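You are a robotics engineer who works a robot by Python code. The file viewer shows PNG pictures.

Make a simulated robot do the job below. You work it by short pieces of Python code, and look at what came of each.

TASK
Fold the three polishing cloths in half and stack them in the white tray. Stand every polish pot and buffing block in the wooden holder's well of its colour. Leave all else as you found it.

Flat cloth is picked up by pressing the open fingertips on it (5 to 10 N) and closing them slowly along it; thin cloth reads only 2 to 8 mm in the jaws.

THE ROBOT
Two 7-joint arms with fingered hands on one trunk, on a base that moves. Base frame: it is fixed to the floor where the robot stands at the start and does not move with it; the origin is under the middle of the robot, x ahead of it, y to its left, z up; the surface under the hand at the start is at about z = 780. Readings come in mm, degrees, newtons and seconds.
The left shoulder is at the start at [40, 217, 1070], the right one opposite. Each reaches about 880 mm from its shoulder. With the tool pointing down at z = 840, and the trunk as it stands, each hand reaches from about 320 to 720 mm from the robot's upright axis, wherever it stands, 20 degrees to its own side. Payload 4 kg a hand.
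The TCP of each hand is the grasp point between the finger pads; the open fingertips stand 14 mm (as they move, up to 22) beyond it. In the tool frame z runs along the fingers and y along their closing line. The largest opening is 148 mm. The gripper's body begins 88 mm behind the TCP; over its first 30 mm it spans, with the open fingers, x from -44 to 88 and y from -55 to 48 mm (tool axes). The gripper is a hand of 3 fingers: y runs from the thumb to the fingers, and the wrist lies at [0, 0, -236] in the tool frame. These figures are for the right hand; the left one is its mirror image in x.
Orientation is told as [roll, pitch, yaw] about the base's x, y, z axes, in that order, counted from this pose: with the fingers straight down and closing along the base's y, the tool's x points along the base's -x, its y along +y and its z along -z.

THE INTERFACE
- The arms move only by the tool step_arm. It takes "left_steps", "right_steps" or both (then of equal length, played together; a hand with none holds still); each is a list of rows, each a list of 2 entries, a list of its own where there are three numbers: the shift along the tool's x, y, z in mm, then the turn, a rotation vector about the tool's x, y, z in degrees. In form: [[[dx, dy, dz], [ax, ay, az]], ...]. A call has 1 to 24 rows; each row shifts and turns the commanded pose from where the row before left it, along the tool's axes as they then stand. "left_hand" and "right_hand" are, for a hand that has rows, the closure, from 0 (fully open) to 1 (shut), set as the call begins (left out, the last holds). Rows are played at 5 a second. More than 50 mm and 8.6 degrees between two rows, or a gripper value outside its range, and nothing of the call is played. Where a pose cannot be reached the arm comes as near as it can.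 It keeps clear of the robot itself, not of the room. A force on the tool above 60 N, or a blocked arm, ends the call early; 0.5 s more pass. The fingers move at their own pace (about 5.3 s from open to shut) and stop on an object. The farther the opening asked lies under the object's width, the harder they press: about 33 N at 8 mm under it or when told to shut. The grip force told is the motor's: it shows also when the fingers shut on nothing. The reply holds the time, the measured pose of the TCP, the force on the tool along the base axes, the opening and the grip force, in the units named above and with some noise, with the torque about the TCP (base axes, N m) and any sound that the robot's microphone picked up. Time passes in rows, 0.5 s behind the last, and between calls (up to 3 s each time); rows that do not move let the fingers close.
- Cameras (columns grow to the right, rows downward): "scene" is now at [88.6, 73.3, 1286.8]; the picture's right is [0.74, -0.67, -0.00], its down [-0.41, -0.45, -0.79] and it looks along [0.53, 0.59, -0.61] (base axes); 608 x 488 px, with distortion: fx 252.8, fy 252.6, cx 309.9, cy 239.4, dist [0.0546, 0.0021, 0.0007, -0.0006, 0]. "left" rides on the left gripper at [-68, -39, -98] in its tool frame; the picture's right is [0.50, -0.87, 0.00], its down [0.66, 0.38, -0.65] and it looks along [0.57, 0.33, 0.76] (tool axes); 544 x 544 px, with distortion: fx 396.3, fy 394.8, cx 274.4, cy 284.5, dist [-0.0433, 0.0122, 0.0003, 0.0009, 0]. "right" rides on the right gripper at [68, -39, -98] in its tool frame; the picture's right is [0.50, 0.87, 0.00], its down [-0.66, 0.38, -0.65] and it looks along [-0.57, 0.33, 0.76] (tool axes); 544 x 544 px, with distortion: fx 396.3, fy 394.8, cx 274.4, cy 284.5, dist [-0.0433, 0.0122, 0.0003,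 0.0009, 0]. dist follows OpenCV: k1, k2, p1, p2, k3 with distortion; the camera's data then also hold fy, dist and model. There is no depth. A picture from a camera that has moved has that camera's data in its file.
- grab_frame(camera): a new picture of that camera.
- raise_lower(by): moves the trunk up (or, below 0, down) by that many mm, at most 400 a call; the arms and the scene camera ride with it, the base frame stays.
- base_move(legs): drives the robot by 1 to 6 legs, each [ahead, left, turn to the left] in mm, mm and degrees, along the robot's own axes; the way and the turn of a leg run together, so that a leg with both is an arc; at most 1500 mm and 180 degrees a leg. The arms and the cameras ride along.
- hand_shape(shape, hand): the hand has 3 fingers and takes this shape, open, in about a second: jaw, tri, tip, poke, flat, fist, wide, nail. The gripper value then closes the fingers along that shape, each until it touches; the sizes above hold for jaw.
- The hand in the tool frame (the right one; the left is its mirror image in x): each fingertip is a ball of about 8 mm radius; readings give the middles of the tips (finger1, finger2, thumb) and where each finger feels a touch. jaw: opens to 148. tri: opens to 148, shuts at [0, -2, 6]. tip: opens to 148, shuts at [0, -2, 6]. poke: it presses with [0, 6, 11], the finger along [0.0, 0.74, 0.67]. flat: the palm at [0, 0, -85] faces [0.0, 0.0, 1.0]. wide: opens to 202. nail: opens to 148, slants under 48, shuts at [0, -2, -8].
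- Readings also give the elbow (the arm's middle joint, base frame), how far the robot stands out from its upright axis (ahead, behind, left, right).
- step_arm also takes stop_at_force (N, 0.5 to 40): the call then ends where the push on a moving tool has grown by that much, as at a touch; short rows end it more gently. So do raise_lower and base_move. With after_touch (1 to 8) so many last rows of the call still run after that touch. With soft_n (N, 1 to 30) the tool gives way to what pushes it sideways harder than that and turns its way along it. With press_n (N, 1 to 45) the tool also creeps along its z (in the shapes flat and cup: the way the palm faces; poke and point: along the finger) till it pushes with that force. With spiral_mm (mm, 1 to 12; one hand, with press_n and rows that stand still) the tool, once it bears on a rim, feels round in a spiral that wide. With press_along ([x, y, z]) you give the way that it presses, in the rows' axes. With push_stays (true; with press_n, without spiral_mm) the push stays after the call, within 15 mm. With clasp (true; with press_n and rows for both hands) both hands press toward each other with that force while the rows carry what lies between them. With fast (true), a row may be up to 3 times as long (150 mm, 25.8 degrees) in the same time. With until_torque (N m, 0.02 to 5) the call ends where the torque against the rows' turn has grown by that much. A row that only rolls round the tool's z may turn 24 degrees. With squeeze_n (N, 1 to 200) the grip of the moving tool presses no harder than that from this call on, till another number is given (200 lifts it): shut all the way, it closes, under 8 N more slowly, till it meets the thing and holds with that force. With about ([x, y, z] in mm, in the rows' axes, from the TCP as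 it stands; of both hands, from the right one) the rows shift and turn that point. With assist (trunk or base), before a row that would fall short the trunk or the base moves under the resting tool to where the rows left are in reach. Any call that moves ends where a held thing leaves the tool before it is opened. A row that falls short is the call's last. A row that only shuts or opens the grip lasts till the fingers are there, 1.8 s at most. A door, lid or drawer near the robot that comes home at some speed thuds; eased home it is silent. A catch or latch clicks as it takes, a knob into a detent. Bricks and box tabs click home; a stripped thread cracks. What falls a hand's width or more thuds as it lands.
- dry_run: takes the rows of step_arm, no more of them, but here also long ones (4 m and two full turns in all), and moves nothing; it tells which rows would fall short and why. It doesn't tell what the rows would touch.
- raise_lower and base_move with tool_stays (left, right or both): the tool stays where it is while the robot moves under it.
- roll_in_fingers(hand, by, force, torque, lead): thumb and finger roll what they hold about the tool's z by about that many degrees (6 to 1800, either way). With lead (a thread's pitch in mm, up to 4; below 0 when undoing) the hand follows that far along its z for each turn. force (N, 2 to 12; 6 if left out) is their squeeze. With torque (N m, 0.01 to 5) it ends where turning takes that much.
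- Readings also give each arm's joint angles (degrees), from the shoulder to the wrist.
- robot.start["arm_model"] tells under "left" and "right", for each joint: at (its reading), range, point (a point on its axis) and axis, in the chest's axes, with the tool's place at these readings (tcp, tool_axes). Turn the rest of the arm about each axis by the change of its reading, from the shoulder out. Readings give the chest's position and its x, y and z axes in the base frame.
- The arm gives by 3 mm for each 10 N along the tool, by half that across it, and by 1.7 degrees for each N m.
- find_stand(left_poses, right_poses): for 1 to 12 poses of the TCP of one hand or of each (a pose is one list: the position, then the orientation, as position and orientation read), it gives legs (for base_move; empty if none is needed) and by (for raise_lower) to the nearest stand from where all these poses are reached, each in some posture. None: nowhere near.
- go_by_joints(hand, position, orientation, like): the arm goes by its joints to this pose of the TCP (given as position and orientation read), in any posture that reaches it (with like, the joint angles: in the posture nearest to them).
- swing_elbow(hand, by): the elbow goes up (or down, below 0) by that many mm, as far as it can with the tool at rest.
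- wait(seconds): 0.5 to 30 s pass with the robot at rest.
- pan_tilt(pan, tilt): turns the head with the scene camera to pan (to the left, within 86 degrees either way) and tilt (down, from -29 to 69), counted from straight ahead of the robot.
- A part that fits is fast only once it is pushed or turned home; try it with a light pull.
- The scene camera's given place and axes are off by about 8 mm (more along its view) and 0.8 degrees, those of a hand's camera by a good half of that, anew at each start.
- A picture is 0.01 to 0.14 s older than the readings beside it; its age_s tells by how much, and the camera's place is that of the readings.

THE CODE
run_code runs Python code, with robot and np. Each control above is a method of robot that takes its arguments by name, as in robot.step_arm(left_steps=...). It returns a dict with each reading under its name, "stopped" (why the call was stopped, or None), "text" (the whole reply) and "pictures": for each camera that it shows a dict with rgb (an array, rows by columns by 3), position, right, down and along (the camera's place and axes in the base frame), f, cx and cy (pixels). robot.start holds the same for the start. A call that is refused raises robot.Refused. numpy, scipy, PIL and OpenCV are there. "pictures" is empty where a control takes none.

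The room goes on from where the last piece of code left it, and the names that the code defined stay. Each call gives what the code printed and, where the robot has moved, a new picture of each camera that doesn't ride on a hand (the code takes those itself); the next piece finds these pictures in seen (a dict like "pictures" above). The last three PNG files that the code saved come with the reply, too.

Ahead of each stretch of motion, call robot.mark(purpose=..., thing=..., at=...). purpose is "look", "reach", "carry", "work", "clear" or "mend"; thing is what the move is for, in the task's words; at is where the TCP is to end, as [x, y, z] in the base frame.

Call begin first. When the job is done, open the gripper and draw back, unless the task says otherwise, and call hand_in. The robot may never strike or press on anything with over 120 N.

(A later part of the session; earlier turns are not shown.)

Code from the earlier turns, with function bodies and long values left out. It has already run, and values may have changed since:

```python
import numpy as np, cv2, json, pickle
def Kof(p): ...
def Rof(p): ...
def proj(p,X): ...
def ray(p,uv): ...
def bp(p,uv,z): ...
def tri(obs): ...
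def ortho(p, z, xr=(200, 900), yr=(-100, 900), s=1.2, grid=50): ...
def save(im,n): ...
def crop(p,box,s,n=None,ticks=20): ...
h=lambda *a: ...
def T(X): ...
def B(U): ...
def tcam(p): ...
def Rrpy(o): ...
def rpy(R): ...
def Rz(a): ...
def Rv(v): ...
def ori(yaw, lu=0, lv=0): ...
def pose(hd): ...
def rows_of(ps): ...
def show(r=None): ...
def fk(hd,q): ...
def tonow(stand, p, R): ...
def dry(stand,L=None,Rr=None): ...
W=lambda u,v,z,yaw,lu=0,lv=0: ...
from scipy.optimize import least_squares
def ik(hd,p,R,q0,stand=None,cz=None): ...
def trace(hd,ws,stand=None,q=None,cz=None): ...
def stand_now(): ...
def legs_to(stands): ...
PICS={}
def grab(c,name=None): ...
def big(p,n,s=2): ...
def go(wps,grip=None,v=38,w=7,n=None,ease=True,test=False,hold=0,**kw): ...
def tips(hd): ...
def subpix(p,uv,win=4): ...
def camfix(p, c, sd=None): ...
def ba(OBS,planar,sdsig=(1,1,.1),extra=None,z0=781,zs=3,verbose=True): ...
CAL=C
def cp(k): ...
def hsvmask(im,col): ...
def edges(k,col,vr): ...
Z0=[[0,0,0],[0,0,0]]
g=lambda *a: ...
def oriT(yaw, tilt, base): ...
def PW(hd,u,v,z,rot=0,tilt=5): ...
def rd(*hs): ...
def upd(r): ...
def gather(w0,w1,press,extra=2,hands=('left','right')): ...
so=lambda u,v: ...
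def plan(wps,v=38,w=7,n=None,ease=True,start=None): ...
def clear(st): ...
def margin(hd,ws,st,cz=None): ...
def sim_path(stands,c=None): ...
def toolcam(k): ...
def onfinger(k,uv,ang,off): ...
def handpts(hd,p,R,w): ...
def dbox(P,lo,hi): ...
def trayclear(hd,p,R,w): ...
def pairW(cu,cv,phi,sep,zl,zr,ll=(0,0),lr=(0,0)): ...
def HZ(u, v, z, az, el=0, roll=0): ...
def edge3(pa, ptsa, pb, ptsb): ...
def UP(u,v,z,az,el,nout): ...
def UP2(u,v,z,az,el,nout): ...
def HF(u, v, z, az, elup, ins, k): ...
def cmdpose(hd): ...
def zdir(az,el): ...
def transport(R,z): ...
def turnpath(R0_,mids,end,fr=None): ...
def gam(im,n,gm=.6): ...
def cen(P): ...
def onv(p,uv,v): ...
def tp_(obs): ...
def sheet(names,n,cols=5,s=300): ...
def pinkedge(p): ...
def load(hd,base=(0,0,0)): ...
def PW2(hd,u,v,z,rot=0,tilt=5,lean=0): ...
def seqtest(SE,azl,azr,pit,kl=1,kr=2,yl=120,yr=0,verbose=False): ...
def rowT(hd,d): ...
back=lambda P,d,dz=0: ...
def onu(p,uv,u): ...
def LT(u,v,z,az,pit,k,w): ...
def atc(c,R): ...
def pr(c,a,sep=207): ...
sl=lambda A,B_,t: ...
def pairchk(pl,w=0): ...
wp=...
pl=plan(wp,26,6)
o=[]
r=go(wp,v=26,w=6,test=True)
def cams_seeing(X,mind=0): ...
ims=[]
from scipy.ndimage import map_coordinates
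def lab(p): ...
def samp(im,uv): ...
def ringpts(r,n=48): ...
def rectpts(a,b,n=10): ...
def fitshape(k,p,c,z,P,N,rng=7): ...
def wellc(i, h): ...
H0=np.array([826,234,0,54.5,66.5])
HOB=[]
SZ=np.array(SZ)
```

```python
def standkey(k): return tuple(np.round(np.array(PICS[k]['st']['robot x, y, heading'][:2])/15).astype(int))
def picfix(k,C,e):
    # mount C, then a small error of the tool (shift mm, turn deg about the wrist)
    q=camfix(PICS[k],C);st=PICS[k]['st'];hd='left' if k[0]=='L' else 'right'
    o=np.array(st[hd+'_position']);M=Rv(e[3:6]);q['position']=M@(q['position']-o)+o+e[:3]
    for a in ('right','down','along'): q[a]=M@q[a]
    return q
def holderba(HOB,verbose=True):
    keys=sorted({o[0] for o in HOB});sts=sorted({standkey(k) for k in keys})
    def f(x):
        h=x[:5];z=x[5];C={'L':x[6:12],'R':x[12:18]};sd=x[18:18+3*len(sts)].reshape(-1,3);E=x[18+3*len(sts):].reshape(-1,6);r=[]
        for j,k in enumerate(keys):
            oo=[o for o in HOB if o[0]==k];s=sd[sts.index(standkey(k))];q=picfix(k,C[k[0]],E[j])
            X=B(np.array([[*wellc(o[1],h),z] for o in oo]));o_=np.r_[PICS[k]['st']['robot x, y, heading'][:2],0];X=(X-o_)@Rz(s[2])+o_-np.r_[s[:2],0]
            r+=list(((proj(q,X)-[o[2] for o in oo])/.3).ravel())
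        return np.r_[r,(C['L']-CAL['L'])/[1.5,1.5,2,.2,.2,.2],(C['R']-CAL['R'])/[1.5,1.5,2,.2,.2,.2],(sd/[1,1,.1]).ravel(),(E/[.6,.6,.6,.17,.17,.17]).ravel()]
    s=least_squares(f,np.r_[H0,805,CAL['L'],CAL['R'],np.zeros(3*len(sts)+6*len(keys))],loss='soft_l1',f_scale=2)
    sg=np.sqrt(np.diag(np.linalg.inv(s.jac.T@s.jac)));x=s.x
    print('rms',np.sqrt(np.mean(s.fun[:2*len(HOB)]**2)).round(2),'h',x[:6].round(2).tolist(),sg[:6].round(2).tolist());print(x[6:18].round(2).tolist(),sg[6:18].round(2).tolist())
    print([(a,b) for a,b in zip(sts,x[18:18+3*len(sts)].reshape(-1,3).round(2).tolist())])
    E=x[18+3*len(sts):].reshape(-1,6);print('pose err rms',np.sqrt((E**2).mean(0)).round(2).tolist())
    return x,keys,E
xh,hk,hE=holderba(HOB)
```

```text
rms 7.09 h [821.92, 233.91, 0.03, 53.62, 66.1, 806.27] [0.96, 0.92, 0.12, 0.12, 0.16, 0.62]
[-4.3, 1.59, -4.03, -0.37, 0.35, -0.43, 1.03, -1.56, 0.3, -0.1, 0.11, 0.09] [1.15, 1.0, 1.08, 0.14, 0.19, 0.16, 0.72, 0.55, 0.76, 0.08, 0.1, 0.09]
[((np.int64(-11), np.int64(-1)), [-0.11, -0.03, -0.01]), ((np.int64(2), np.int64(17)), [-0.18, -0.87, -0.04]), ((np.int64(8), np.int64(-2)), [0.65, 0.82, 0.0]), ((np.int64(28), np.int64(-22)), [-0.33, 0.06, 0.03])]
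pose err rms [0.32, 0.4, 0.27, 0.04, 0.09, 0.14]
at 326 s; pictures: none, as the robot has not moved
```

```python
def hres(HOB,x,keys,E):
    sts=sorted({standkey(k) for k in keys});sd=x[18:18+3*len(sts)].reshape(-1,3);C={'L':x[6:12],'R':x[12:18]};out=[]
    for o in HOB:
        k=o[0];s=sd[sts.index(standkey(k))];q=picfix(k,C[k[0]],E[keys.index(k)])
        X=B(np.array([[*wellc(o[1],x[:5]),x[5]]]));o_=np.r_[PICS[k]['st']['robot x, y, heading'][:2],0];X=(X-o_)@Rz(s[2])+o_-np.r_[s[:2],0]
        out.append((proj(q,X)[0]-o[2]))
    return np.array(out)
rs=hres(HOB,xh,hk,hE)
print([(o[0],o[1],r.round(1).tolist()) for o,r in zip(HOB,rs) if np.linalg.norm(r)>1])
HOB2=[o for o,r in zip(HOB,rs) if np.linalg.norm(r)<1.5]
xh,hk,hE=holderba(HOB2);rs=hres(HOB2,xh,hk,hE);print([(o[0],o[1],r.round(1).tolist()) for o,r in zip(HOB2,rs) if np.linalg.norm(r)>.6])
```

```text
[('R2', 10, [-8.2, -2.9]), ('R18', 9, [-4.3, 1.2]), ('R30', 6, [-3.9, -1.7]), ('R31', 9, [-4.2, 1.3]), ('R33', 6, [-4.9, 5.1]), ('R34', 6, [-4.9, 5.0]), ('R35', 6, [-4.9, 5.1]), ('L47', 1, [-0.8, 0.8]), ('L47', 6, [-9.0, 3.9]), ('L47', 7, [13.2, -3.7]), ('R50', 6, [-3.5, -3.5]), ('R51', 6, [-7.3, -3.1]), ('R51', 10, [-5.9, -2.1]), ('R63', 6, [-5.1, 0.0]), ('L64', 0, [1.1, -0.2]), ('L64', 6, [-4.5, -0.1]), ('L65', 0, [1.6, -0.5]), ('L65', 6, [-6.6, 0.0]), ('L67', 1, [1.4, 0.1]), ('L67', 6, [-5.2, -0.0]), ('L69', 6, [1.4, -0.2])]
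rms 0.18 h [821.72, 233.95, 0.32, 53.97, 65.96, 806.69] [0.91, 0.89, 0.12, 0.11, 0.16, 0.62]
[-1.02, 1.19, -3.2, -0.27, -0.13, -0.23, -0.69, -0.79, 0.16, -0.05, 0.32, -0.04] [0.74, 0.92, 1.07, 0.14, 0.13, 0.14, 0.67, 0.53, 0.75, 0.07, 0.1, 0.09]
[((np.int64(-11), np.int64(-1)), [0.11, 0.07, 0.01]), ((np.int64(2), np.int64(17)), [0.14, -0.14, -0.01]), ((np.int64(8), np.int64(-2)), [-0.05, -0.05, 0.0]), ((np.int64(28), np.int64(-22)), [-0.2, 0.13, 0.01])]
pose err rms [0.14, 0.15, 0.12, 0.06, 0.05, 0.02]
[]
at 326 s; pictures: none, as the robot has not moved
```

```python
CAL_old={k:v.copy() for k,v in CAL.items()};CAL['L']=xh[6:12].copy();CAL['R']=xh[12:18].copy();HH=xh[:5].copy();ZH=xh[5]
IT0=dict(orange=(930,125),yblock=(925,190),ypot=(920,255),red=(942,345),teal=(930,468),pink=(935,525),brown=(965,600),purple=(855,595),green=(775,543),blue=(724,466),white=(775,605),grey=(706,592))
for n in ('ypot','red','teal','brown','white'): print(n,[(k,d) for k,d,uv in cams_seeing(np.array([*IT0[n],810.]))])
```

```text
ypot [('R18', 392), ('R31', 403), ('R19', 465), ('R20', 467), ('R51', 517), ('R21', 522), ('L45', 535), ('R50', 560), ('R17', 563), ('L64', 614), ('R30', 642), ('R60', 647), ('R61', 648), ('R62', 652), ('R32', 665), ('L59', 688), ('R0', 690), ('R63', 691), ('R59', 708), ('L63', 782), ('S2', 870), ('S4d', 870), ('S5', 870), ('S7', 870), ('S8', 870), ('S9', 870), ('S10', 870), ('S11', 870), ('S12', 870), ('S15', 870), ('S4', 871), ('S1', 872), ('S16', 878), ('S57', 897), ('S51', 898), ('S52', 898), ('S53', 898), ('S55', 898), ('S56', 898), ('S58', 898), ('S65', 925), ('S67', 925), ('S69', 925), ('S64', 926), ('S66', 926), ('S18', 929), ('S31', 929), ('S47', 929), ('S48', 929), ('S17', 930), ('S19', 930), ('S20', 930), ('S22', 930), ('S25', 930), ('S26', 930), ('S29',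 930), ('S30', 930), ('S35', 930), ('S38', 930), ('S45', 930), ('S46', 930), ('S50', 930), ('S23', 931), ('S32', 931), ('S33', 931), ('S36', 931), ('S37', 931), ('S39', 931), ('S40', 931), ('S43', 931), ('S41', 932), ('S42', 932), ('S0', 979), ('S63', 1105), ('S59', 1107)]
red [('R18', 468), ('R5', 477), ('R31', 478), ('R2', 497), ('R15', 506), ('R19', 553), ('R20', 554), ('R51', 573), ('R21', 608), ('R17', 643), ('R60', 685), ('R61', 685), ('R62', 690), ('R30', 720), ('R32', 732), ('R59', 745), ('R63', 751), ('R0', 753), ('S2', 890), ('S4d', 890), ('S5', 890), ('S7', 890), ('S8', 890), ('S9', 890), ('S10', 890), ('S11', 890), ('S15', 890), ('S4', 891), ('S12', 891), ('S1', 892), ('S16', 907), ('S52', 945), ('S55', 945), ('S56', 945), ('S57', 945), ('S51', 946), ('S53', 946), ('S58', 946), ('S67', 997), ('S69', 997), ('S64', 998), ('S65', 998), ('S66', 998), ('S17', 1002), ('S18', 1002), ('S19', 1002), ('S20', 1002), ('S31', 1002), ('S38', 1002), ('S45', 1002), ('S47', 1002), ('S48', 1002), ('S50', 1002), ('S22', 1003), ('S25', 1003), ('S26', 1003), ('S29', 1003), ('S30', 1003), ('S32', 1003), ('S33', 1003), ('S35', 1003), ('S46', 1003), ('S23', 1004), ('S36', 1004), ('S37', 1004), ('S39', 1004), ('S40', 1004), ('S41', 1004), ('S42', 1004), ('S43', 1004), ('S0', 1020), ('S63', 1144), ('S59', 1146)]
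teal [('R2', 500), ('R15', 508), ('R18', 581), ('R31', 590), ('R19', 675), ('R20', 676), ('R43', 725), ('R44', 725), ('R17', 737), ('R30', 811), ('R32', 811), ('R0', 818), ('S2', 897), ('S4d', 897), ('S5', 897), ('S7', 897), ('S8', 897), ('S9', 897), ('S10', 897), ('S11', 897), ('S12', 897), ('S15', 897), ('S1', 898), ('S4', 898), ('S56', 989), ('S57', 989), ('S51', 990), ('S52', 990), ('S53', 990), ('S55', 990), ('S58', 990), ('S0', 1053), ('S65', 1080), ('S67', 1080), ('S69', 1080), ('S64', 1081), ('S66', 1081), ('S18', 1084), ('S17', 1085), ('S19', 1085), ('S20', 1085), ('S22', 1085), ('S25', 1085), ('S26', 1085), ('S29', 1085), ('S31', 1085), ('S35', 1085), ('S38', 1085), ('S45', 1085), ('S47', 1085), ('S48', 1085), ('S50', 1085), ('S23', 1086), ('S30', 1086), ('S32', 1086), ('S33', 1086), ('S36', 1086), ('S37', 1086), ('S43', 1086), ('S46', 1086), ('S39', 1087), ('S40', 1087), ('S41', 1087), ('S42', 1087), ('S63', 1173), ('S59', 1174)]
brown [('R2', 576), ('R15', 581), ('R1', 630), ('R18', 705), ('R31', 713), ('R19', 805), ('R20', 806), ('R43', 850), ('R44', 850), ('R17', 865), ('R41', 874), ('R42', 874), ('R32', 927), ('R30', 937), ('S2', 961), ('S4d', 961), ('S5', 961), ('S7', 961), ('S9', 961), ('S10', 961), ('S11', 961), ('S15', 961), ('S1', 962), ('S4', 962), ('S8', 962), ('S12', 962), ('S51', 1084), ('S52', 1084), ('S53', 1084), ('S55', 1084), ('S56', 1084), ('S57', 1084), ('S58', 1085), ('S0', 1139), ('S69', 1198), ('S65', 1199), ('S66', 1199), ('S67', 1199), ('S64', 1200), ('S18', 1203), ('S17', 1204), ('S19', 1204), ('S20', 1204), ('S22', 1204), ('S25', 1204), ('S26', 1204), ('S29', 1204), ('S30', 1204), ('S31', 1204), ('S32', 1204), ('S35', 1204), ('S38', 1204), ('S45', 1204), ('S47', 1204), ('S48', 1204), ('S50', 1204), ('S23', 1205), ('S33', 1205), ('S36',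 1205), ('S37', 1205), ('S39', 1205), ('S40', 1205), ('S43', 1205), ('S46', 1205), ('S41', 1206), ('S42', 1206), ('S59', 1255), ('S63', 1255)]
white [('R2', 433), ('R15', 439), ('R1', 479), ('R18', 732), ('R31', 739), ('R43', 804), ('R44', 804), ('R17', 813), ('S2', 817), ('S4d', 817), ('S5', 817), ('S7', 817), ('S9', 817), ('S10', 817), ('S11', 817), ('S15', 817), ('S1', 818), ('S4', 818), ('S8', 818), ('S12', 818), ('R41', 823), ('R42', 823), ('R19', 831), ('R20', 831), ('R32', 865), ('S57', 963), ('S51', 964), ('S52', 964), ('S53', 964), ('S55', 964), ('S56', 964), ('S58', 964), ('S0', 1003), ('S59', 1108), ('S63', 1108), ('S65', 1125), ('S67', 1125), ('S69', 1125), ('S64', 1126), ('S66', 1126), ('S17', 1130), ('S18', 1130), ('S31', 1130), ('S35', 1130), ('S38', 1130), ('S47', 1130), ('S50', 1130), ('S19', 1131), ('S20', 1131), ('S22', 1131), ('S23', 1131), ('S25', 1131), ('S26', 1131), ('S29', 1131), ('S30', 1131), ('S32', 1131), ('S33', 1131), ('S45', 1131), ('S48', 1131), ('S36', 1132), ('S37', 1132), ('S39', 1132), ('S40', 1132), ('S41', 1132), ('S42', 1132), ('S43', 1132), ('S46', 1132)]
at 326 s; pictures: none, as the robot has not moved
```

```python
def vcam(p,X,half=45,n=260):
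    X=B(np.array(X,float));d=X-p['position'];D=np.linalg.norm(d);d/=D;r=np.cross(d,[0,0,1.]);r/=np.linalg.norm(r)
    return dict(position=p['position'],along=d,right=r,down=np.cross(d,r),f=n/2/half*D,fy=n/2/half*D,cx=n/2-.5,cy=n/2-.5,dist=[0,0,0,0,0],n=n)
def vview(p,q):
    n=q['n'];x,y=np.meshgrid((np.arange(n)-q['cx'])/q['f'],(np.arange(n)-q['cy'])/q['f'])
    uv=proj(p,q['position']+500*(q['along']+x.reshape(-1,1)*q['right']+y.reshape(-1,1)*q['down'])).astype(np.float32)
    return cv2.remap(p['rgb'],uv[:,0].reshape(n,n),uv[:,1].reshape(n,n),cv2.INTER_CUBIC)
ZT=780.4
def edges(m,cam,n=7):
    # visible edges of an item: list of (points (table), kind)
    c=T(cam);out=[];t=np.linspace(.12,.88,n)[:,None];z0=m.get('z0',ZT);z1=z0+m['h']
    if m['kind']=='pot':
        r=m['r'];o=np.array([m['u'],m['v']]);d=c[:2]-o;a0=np.arctan2(d[1],d[0]);b=np.arccos(min(1,r/np.linalg.norm(d)))
        arc=lambda a,z:np.c_[o+r*np.c_[np.cos(a),np.sin(a)],np.full(len(a),z)]
        out.append(arc(a0+np.linspace(b,2*np.pi-b,n+2),z1));out.append(arc(a0+np.linspace(-b,b,n+2),z0)) if not m.get('nobase') else None
        for s in (-1,1): e=arc(np.array([a0+s*b]),z0)[0];out.append(e+t*[0,0,m['h']])
    else:
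        Q=np.array([m['u'],m['v']])+np.array([[1,1],[-1,1],[-1,-1],[1,-1]])*[m['a'],m['b']]@Rz(m['yaw'])[:2,:2].T
        vis=[]
        for i in range(4):
            p0,p1=Q[i],Q[(i+1)%4];e=p1-p0;vis.append((c[:2]-p0)@[e[1],-e[0]]>0)
        for i in range(4):
            p0,p1=Q[i],Q[(i+1)%4];out.append(np.c_[p0+t*(p1-p0),np.full(n,z1)])
            if vis[i] and not m.get('nobase'): out.append(np.c_[p0+t*(p1-p0),np.full(n,z0)])
            if vis[i] or vis[i-1]: out.append(np.r_[p0,z0]+t*[0,0,m['h']])
    return out
def itemview(k,m,draw=True,half=45,n=260,p=None):
    p=p or cp(k);q=vcam(p,[m['u'],m['v'],m.get('z0',ZT)+m['h']/2],half,n);im=vview(p,q);im=(np.clip(im/255.,0,1)**.75*255).astype(np.uint8)
    if draw:
        for e in edges(m,p['position']):
            for x,y in proj(q,B(e)): cv2.circle(im,(int(round(x)),int(round(y))),1,(255,0,255),-1)
    az=np.degrees(np.arctan2(*(np.array([m['u'],m['v']])-T(p['position'])[:2])[::-1]))
    cv2.putText(im,f"{k} az{az:.0f}",(3,12),0,.45,(255,255,255),1);return im
def tile(ims,n,cols=6):
    ims=list(ims)
    while len(ims)%cols: ims.append(np.zeros_like(ims[0]))
    save(np.vstack([np.hstack(ims[i:i+cols]) for i in range(0,len(ims),cols)]),n)
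IT={n:(dict(kind='pot',u=u,v=v,r=15,h=55) if n in('orange','ypot','red','purple','green','blue') else dict(kind='block',u=u,v=v,a=15,b=10,h=50,yaw=0)) for n,(u,v) in IT0.items()}
VW=dict(orange=['L45','L46','L64','R65','R64','R51'],yblock=['L45','L64','R64','R63','R51','L65'],ypot=['L45','L64','R63','R51','R50','R18'],red=['R63','R2','R15','R18','R17','R59'],teal=['R2','R15','R18','R44','R17','R32'],pink=['R2','R15','R18','R44','R17','R32'])
tile([itemview(k,IT[n],False) for n in VW for k in VW[n]],'/tmp/a.png')
VW2=dict(brown=['R2','R15','R1','R18','R43','R32'],purple=['R2','R15','R1','R18','R43','R42'],green=['R2','R15','R1','R18','R42','R32'],blue=['R2','R15','R1','R18','R42','R32'],white=['R2','R15','R1','R18','R42','R17'],grey=['R2','R15','R1','R18','R42','R17'])
tile([itemview(k,IT[n],False) for n in VW2 for k in VW2[n]],'/tmp/b.png')
```

```text
at 326 s; pictures: a.png, b.png
```

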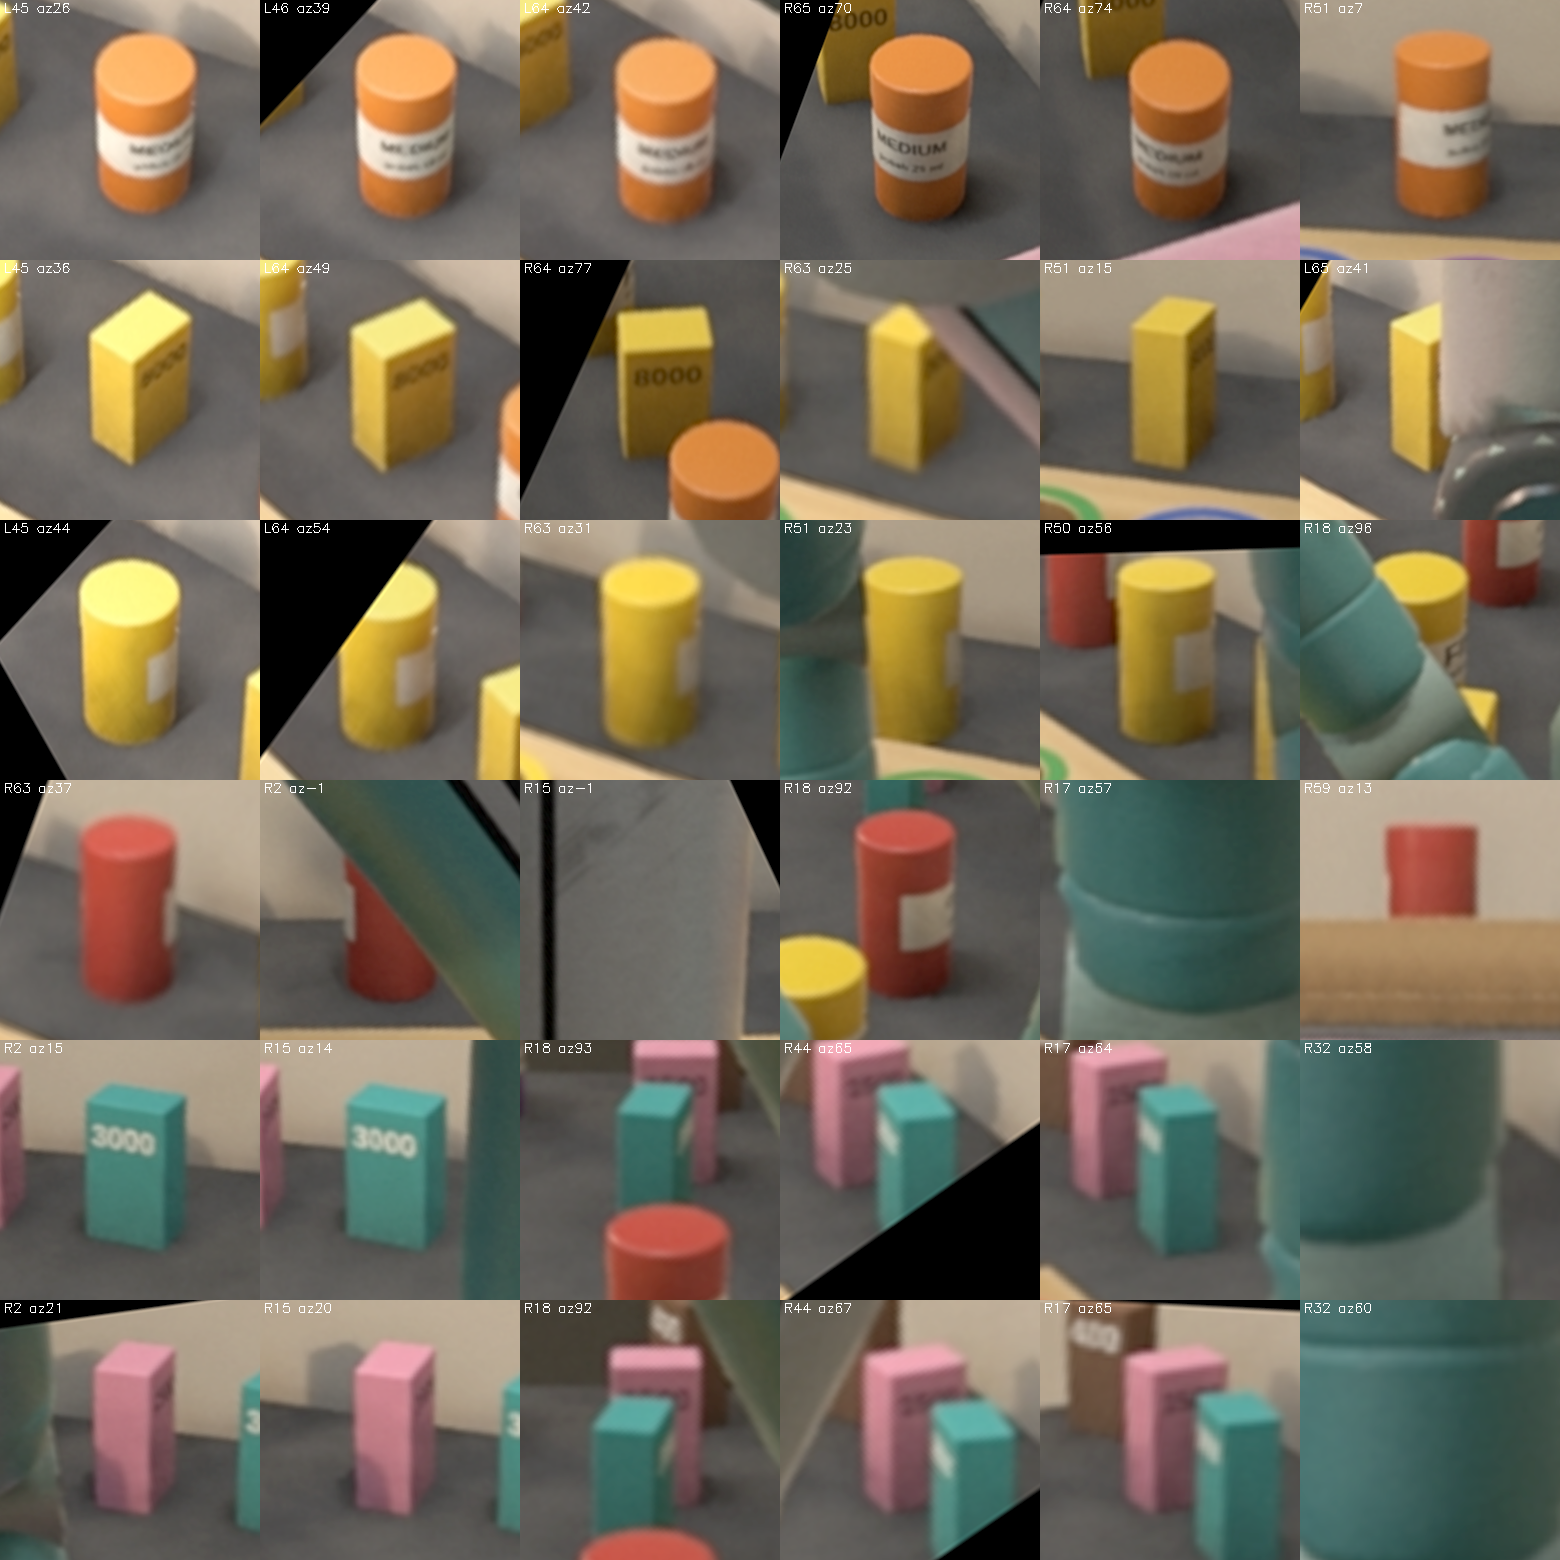

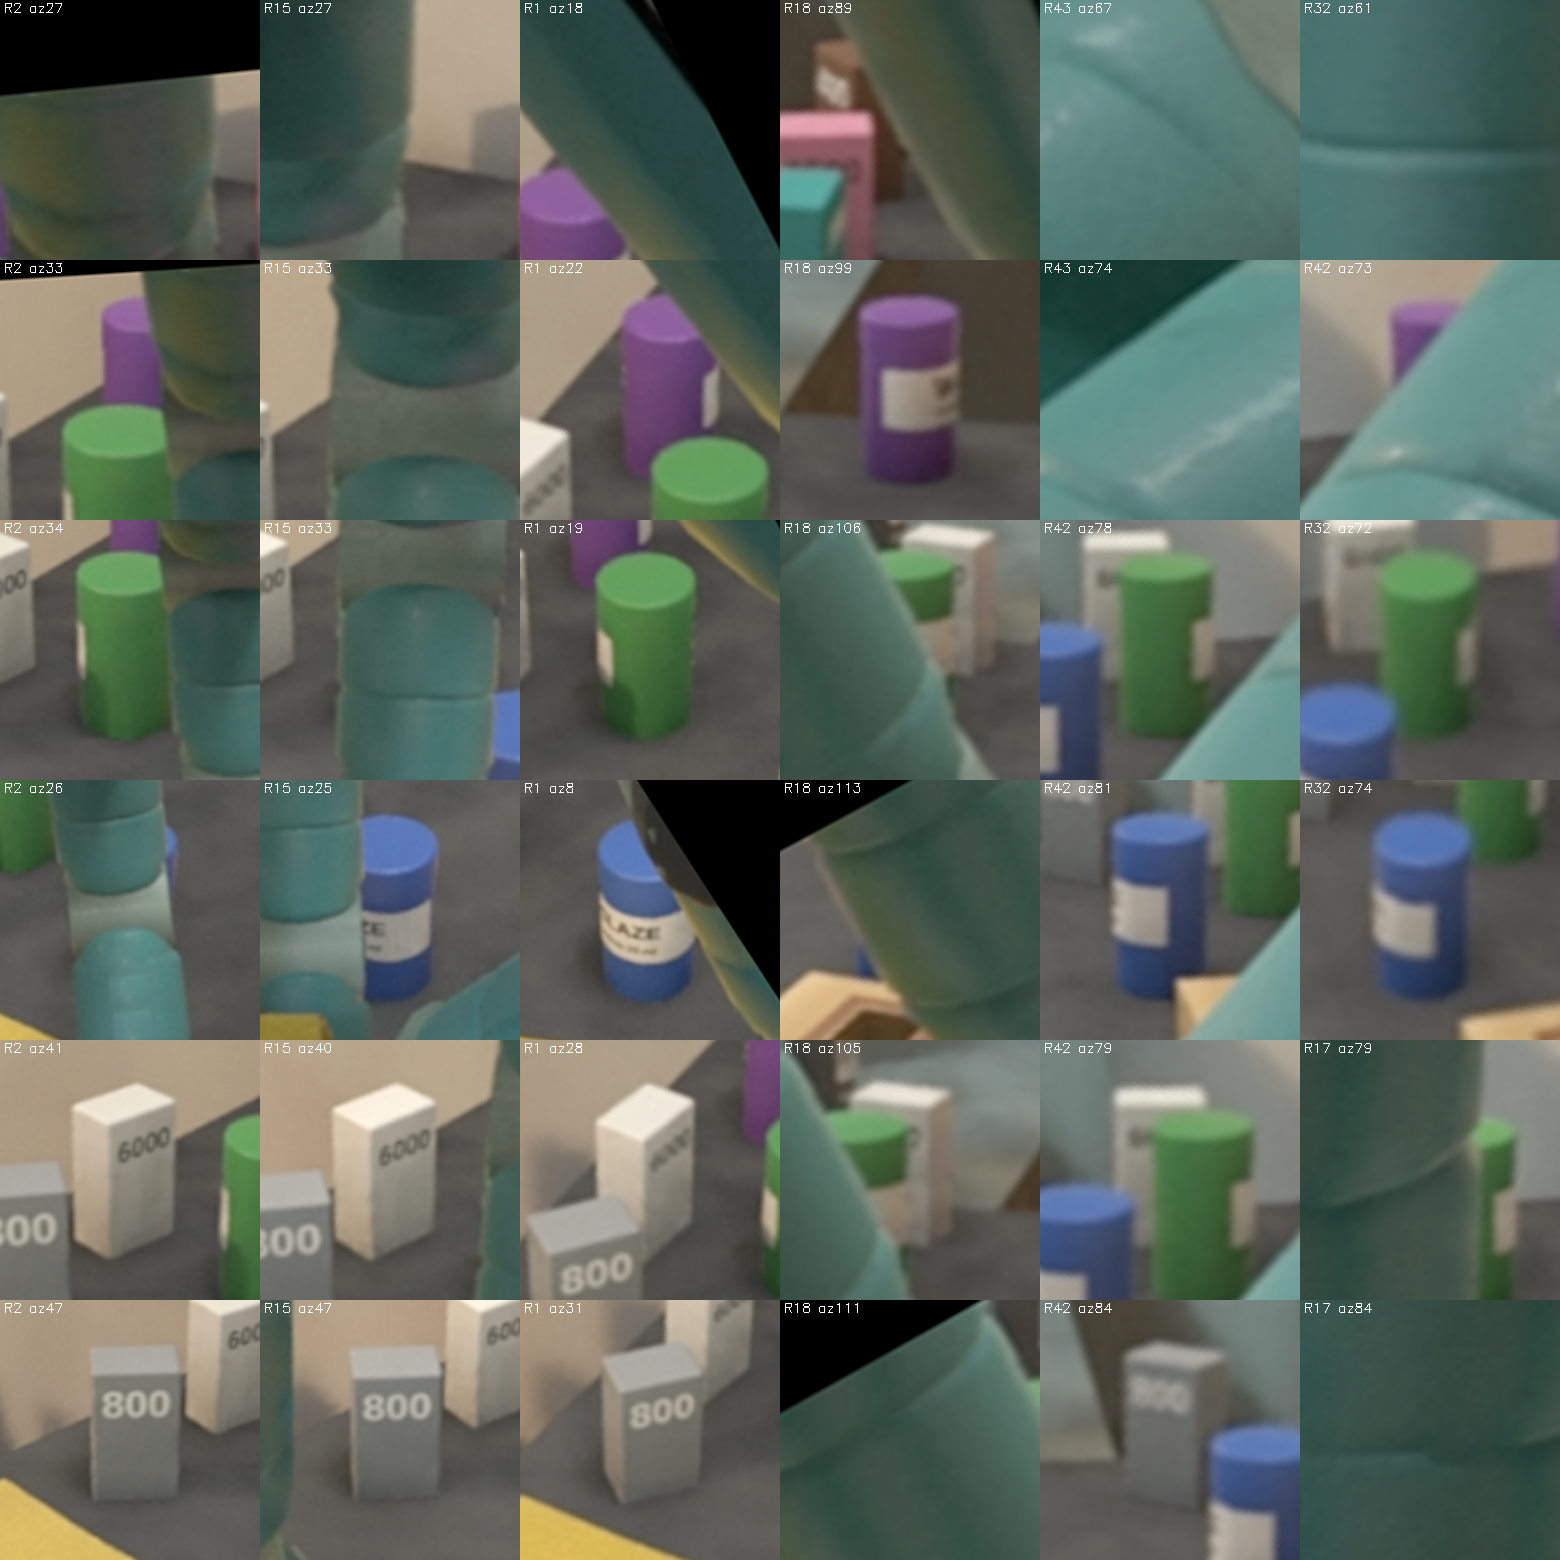

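```python
def edgeobs(k,p,m,rng,mask=None):
    im=lab(PICS[k]);H,Wd=im.shape[:2];obs=[];t=np.arange(-rng,rng+.01,.25)
    for j,e in enumerate(edges(m,p['position'])):
        uv=proj(p,B(e));tg=np.gradient(uv,axis=0);tg/=np.linalg.norm(tg,axis=1,keepdims=True)+1e-9;N=np.c_[-tg[:,1],tg[:,0]]
        Q=uv[:,None]+N[:,None]*t[None,:,None];G=np.linalg.norm(samp(im,Q+N[:,None]*.8)-samp(im,Q-N[:,None]*.8),axis=2)
        Gw=G*np.exp(-.5*(t/(.8*rng))**2)
        for i in range(len(e)):
            if not(2<uv[i,0]<Wd-3 and 2<uv[i,1]<H-3): continue
            if mask is not None and mask[int(uv[i,1]),int(uv[i,0])]: continue
            a=Gw[i].argmax()
            if G[i,a]<4 or a in(0,len(t)-1): continue
            lo,hi=max(0,a-5),min(len(t),a+6);w=np.maximum(G[i,lo:hi]-.7*G[i,a],0);obs.append((j,i,uv[i]+N[i]*(w@t[lo:hi])/w.sum(),N[i]))
    return obs
def fititem(m,views,free,shift=1.0,rngs=(4,3,2,1.5),cams=None,masks=None,prior={}):
    m=dict(m);cams=cams or {k:cp(k) for k in views};sh=np.zeros((len(views),2));m0=dict(m)
    ppm={k:cams[k]['f']/np.linalg.norm(T(cams[k]['position'])-[m['u'],m['v'],810]) for k in views}
    for rg in rngs:
        O={}
        for j,k in enumerate(views):
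            q=dict(cams[k]);q['cx']+=sh[j,0]*ppm[k];q['cy']+=sh[j,1]*ppm[k];O[k]=edgeobs(k,q,m,max(1.5,rg*ppm[k]),(masks or {}).get(k))
        def f(x):
            mm=dict(m);mm.update(zip(free,x));r=[];S=x[len(free):].reshape(-1,2)
            for j,k in enumerate(views):
                E=edges(mm,cams[k]['position'])
                if len(E)!=len(edges(m,cams[k]['position'])): r+=[0]*len(O[k]);continue
                E=[proj(cams[k],B(e))+S[j]*ppm[k] for e in E]
                r+=[(E[a][i]-uv)@n/.5 for a,i,uv,n in O[k]]
            return np.r_[r,S.ravel()/shift*2,[(mm[a]-m0[a])/s for a,s in prior.items()]]
        s=least_squares(f,np.r_[[m[a] for a in free],sh.ravel()],loss='cauchy',f_scale=1.,diff_step=None);m.update(zip(free,s.x));sh=s.x[len(free):].reshape(-1,2)
    n=sum(len(o) for o in O.values());m['inl']=(int((abs(s.fun[:n])<1.5).sum()),n);m['sh']=sh.round(1).tolist()
    return m
def fmt(m): return {a:(round(float(b),1) if isinstance(b,(float,int,np.floating)) else b) for a,b in m.items()}
for n,y in dict(yblock=-8,teal=83,pink=0,white=-8,grey=-42,brown=-55).items(): IT[n]['yaw']=y
for n in IT:
    if IT[n]['kind']=='pot': IT[n].update(r=16,h=56)
IT['orange'].update(u=933,v=119);IT['yblock'].update(u=925,v=186);IT['ypot'].update(v=254);IT['teal'].update(v=466);IT['pink'].update(v=523);IT['white'].update(v=607);IT['grey'].update(u=706,v=589);IT['green'].update(v=544);IT['blue'].update(u=722,v=465);IT['purple'].update(v=595)
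GV=dict(orange=['L45','L46','L64','R65','R64','R51'],yblock=['L45','L64','R64','R51'],ypot=['L45','L64','R63','R51','R50'],red=['R63','R18'],teal=['R2','R15','R17','R18'],pink=['R2','R15','R44','R17'],purple=['R1','R18'],green=['R2','R1','R42','R32'],blue=['R15','R1','R42','R32'],white=['R2','R15','R1','R42'],grey=['R2','R15','R1','R42'])
for n in GV:
    fr=['u','v','r','h'] if IT[n]['kind']=='pot' else ['u','v','yaw','a','b','h']
    IT[n]=fititem(IT[n],GV[n],fr);print(n,fmt(IT[n]))
tile([itemview(k,IT[n]) for n in GV for k in GV[n][:3]],'/tmp/a.png')
```

```text
orange {'kind': 'pot', 'u': 933.8, 'v': 121.2, 'r': 16.4, 'h': 55.9, 'inl': (183, 190), 'sh': [[0.3, 0.3], [0.3, 0.2], [-0.5, -0.9], [1.9, 0.6], [2.2, 0.0], [-0.5, 0.4]]}
yblock {'kind': 'block', 'u': 930.9, 'v': 189.7, 'a': 15.1, 'b': 9.9, 'h': 50.4, 'yaw': -6.0, 'inl': (232, 249), 'sh': [[0.3, 0.3], [-0.8, -1.1], [1.9, 0.0], [0.2, 0.1]]}
ypot {'kind': 'pot', 'u': 917.8, 'v': 253.3, 'r': 16.2, 'h': 56.3, 'inl': (146, 148), 'sh': [[0.0, 0.3], [-0.7, -1.1], [0.2, -0.2], [-0.7, 0.3], [0.3, 0.2]]}
red {'kind': 'pot', 'u': 941.3, 'v': 345.0, 'r': 16.0, 'h': 56.4, 'inl': (59, 64), 'sh': [[0.0, -0.1], [-0.1, 1.5]]}
teal {'kind': 'block', 'u': 932.4, 'v': 466.3, 'a': 14.7, 'b': 9.9, 'h': 50.5, 'yaw': 80.4, 'inl': (228, 243), 'sh': [[0.0, 0.5], [-0.1, 0.3], [0.0, -0.2], [0.0, 1.1]]}
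pink {'kind': 'block', 'u': 937.7, 'v': 524.1, 'a': 15.2, 'b': 9.8, 'h': 50.1, 'yaw': 3.9, 'inl': (217, 242), 'sh': [[-0.1, 0.4], [-0.2, 0.2], [-0.8, 0.1], [-0.0, -0.0]]}
purple {'kind': 'pot', 'u': 855.1, 'v': 592.8, 'r': 16.5, 'h': 56.5, 'inl': (39, 46), 'sh': [[0.0, -0.2], [-0.1, 0.1]]}
green {'kind': 'pot', 'u': 774.6, 'v': 544.9, 'r': 15.9, 'h': 56.7, 'inl': (115, 127), 'sh': [[0.1, 0.4], [-0.6, 0.1], [-1.0, 0.0], [0.0, -0.1]]}
blue {'kind': 'pot', 'u': 721.4, 'v': 466.5, 'r': 15.7, 'h': 57.3, 'inl': (99, 108), 'sh': [[-0.4, 0.3], [-0.2, 0.1], [-0.8, 0.1], [0.1, 0.0]]}
white {'kind': 'block', 'u': 772.4, 'v': 605.4, 'a': 15.0, 'b': 9.8, 'h': 50.5, 'yaw': -6.9, 'inl': (218, 235), 'sh': [[0.1, 0.3], [-0.1, 0.1], [-0.0, -0.1], [-1.4, -0.1]]}
grey {'kind': 'block', 'u': 710.2, 'v': 594.0, 'a': 14.9, 'b': 10.3, 'h': 49.7, 'yaw': -39.8, 'inl': (206, 237), 'sh': [[0.7, 0.2], [0.3, -0.1], [-0.0, -0.5], [-1.9, -0.4]]}
at 326 s; pictures: a.png
```

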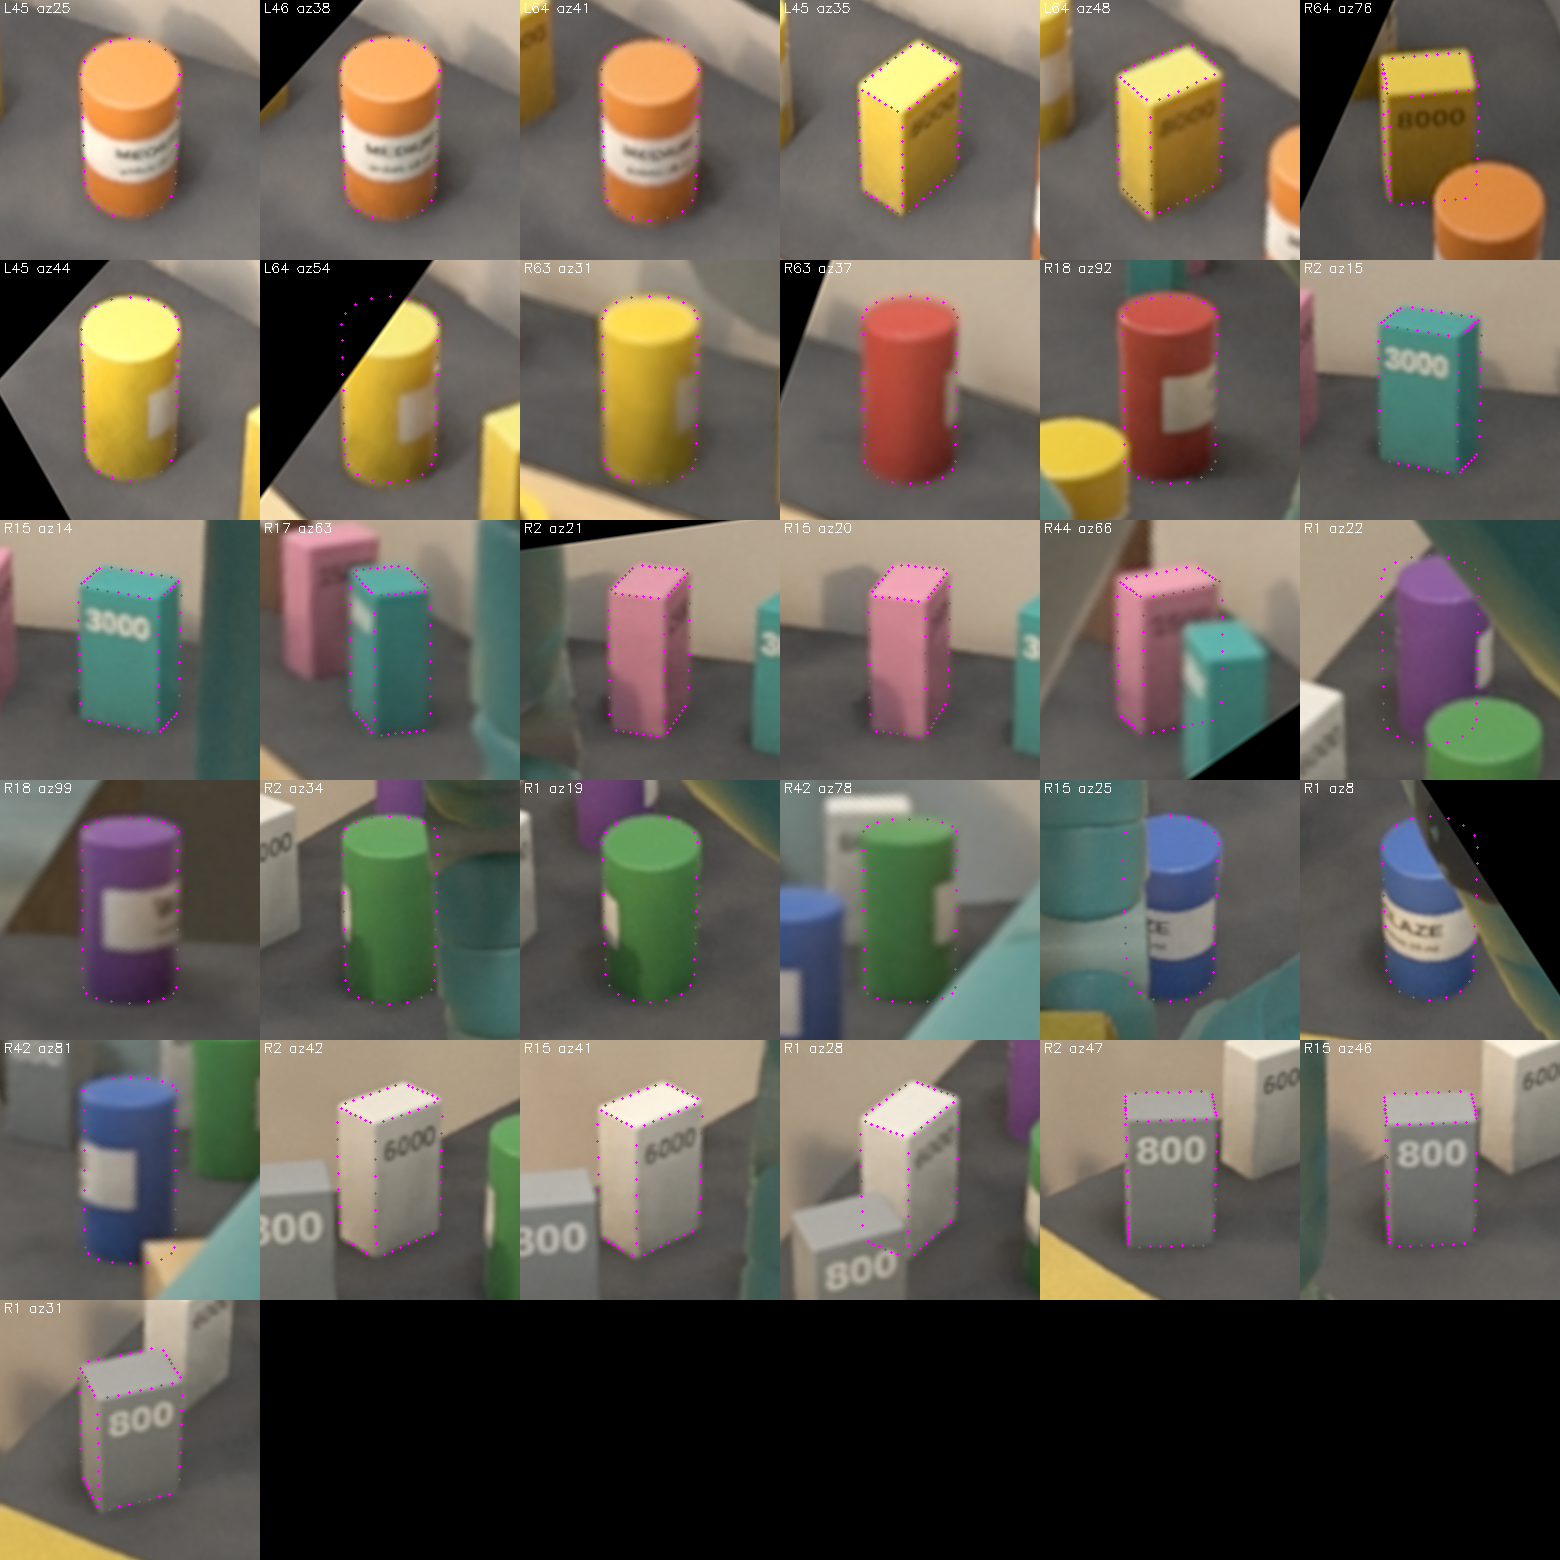

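```python
wp={'left':[W(700,-95,905,205,-3,-3),W(590,0,940,210,0,0)],'right':[W(890,-105,850,35,-8,-8),W(830,-68,821,60,0,-10)]}
pl=plan(wp,26,6)
o=[]
for a,b in zip(pl['left'],pl['right']):
    Pa,ra=handpts('left',*a,30);Pb,rb=handpts('right',*b,70);o.append((np.linalg.norm(Pa[:,None]-Pb[None],axis=2)-ra[:,None]-rb[None]).min())
tc=min(trayclear('right',*a,min(70,21+5.6*(i+1)))[0] for i,a in enumerate(pl['right']))
print(np.round(o),tc,trayclear('right',*W(830,-96,812,60,0,-10),70))
r=go(wp,v=26,w=6,test=True)
if 'every row' in r['text'] and min(o)>8 and tc>5:
    robot.mark(purpose='work',thing='pink polishing cloth',at=B([830,-94,812]).round().tolist())
    go(wp,grip={'right':1-70/148,'left':1-50/148},v=26,w=6);show();print(tips('right'))
    grab('right','R74');big(PICS['R74'],'/tmp/a.png');grab('left','L74');grab('scene','S74')
```

```text
[ 20.  22.  27.  36.  46.  58.  69.  81.  92. 107. 125. 141. 150.] 23.1 (np.float64(27.8), np.float64(108.0), np.float64(794.1))
12 rows: ok
["left joints allow a turn about the tool's z of: [280.0, -90.0]", "right joints allow a turn about the tool's z of: [190.0, -180.0]"]
left T [589.7  -0.7 940.3] rpyT [  -0.2    0.3 -150. ] F [0.4, -0.1, 0.4] w 50.4 gf 0.0 q [ 110.   20.  -99.   94. -106.  106.  108.] elb [ 315.   66. 1183.]
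right T [830.6 -67.7 821.4] rpyT [ 5.2 -8.3 59.3] F [0.7, 0.6, 0.6] w 69.4 gf 0.0 q [  71.   29.  -59.   84.  112. -123.  -10.] elb [ 835. -379.  977.]
base [ 322.5 -423.5] 50.9 chest z 1068.3 stopped None t 329.5
[[792.2 -87.4 812.3]
 [832.2 -24.9 822.9]
 [868.  -88.7 811.6]]
at 330 s; pictures: scene, a.png
```

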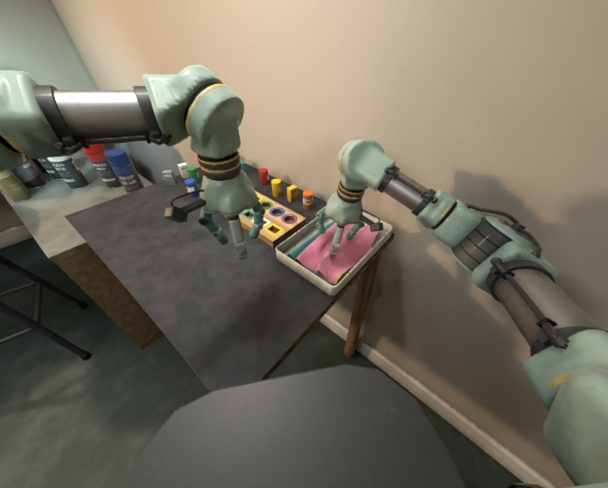

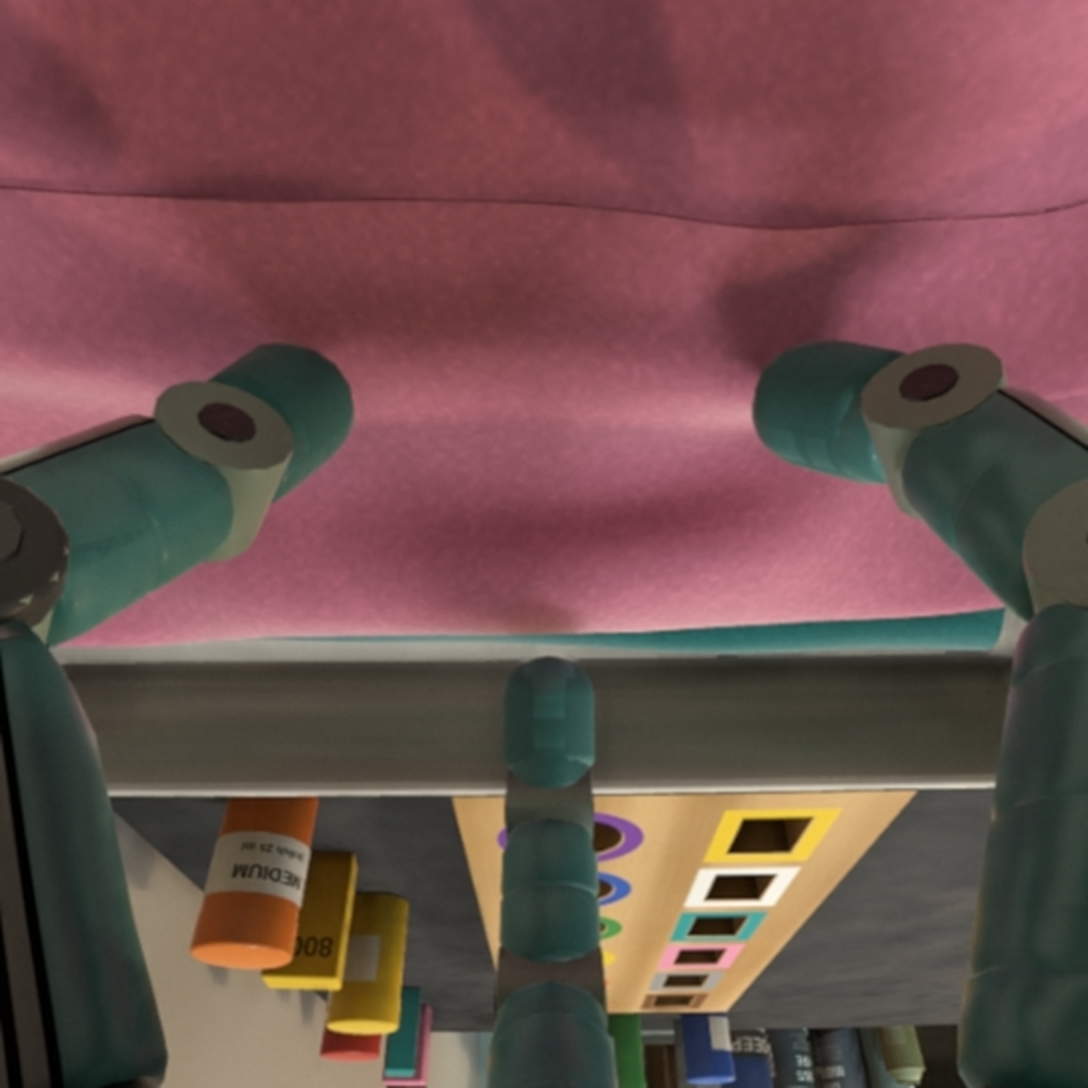

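```python
R_=cp('R74');print([T(bp(R_,uv,793)).round().tolist() for uv in [(5,93),(200,99),(380,114),(540,102)]])
r=upd(robot.step_arm(right_steps=[rowT('right',(0,0,-5)),rowT('right',(0,0,-2)),Z0,Z0,Z0],press_n=2.5));print(load('right'),tips('right'))
r=upd(robot.step_arm(right_steps=[rowT('right',(0,-x,0)) for x in (5,7,7,5)],press_n=2.5));show();print(tips('right'))
grab('right','R75');big(PICS['R75'],'/tmp/a.png')
```

```text
[[905.0, -112.0, 793.0], [850.0, -109.0, 793.0], [798.0, -104.0, 793.0], [752.0, -108.0, 793.0]]
([0.8, 0.5, 0.6], [-0.094, 0.15, 0.0]) [[792.8 -87.9 805.7]
 [832.8 -25.4 816.1]
 [868.6 -89.2 804.9]]
left T [590.1  -0.9 941.2] rpyT [  -0.2    0.3 -150. ] F [0.3, -0.2, 0.6] w 50.4 gf 0.1 q [ 110.   20.  -99.   94. -106.  106.  108.] elb [ 316.   66. 1184.]
right T [831.2 -91.4 811.6] rpyT [ 5.2 -8.3 59.2] F [1.0, 1.4, 0.9] w 69.4 gf 0.0 q [  69.   32.  -59.   89.  112. -122.   -9.] elb [ 843. -403.  969.]
base [ 322.5 -423.5] 50.9 chest z 1068.3 stopped None t 332.0
[[ 792.8 -111.1  802.5]
 [ 832.9  -48.6  813.1]
 [ 868.6 -112.5  801.8]]
at 332 s; pictures: scene, a.png
```

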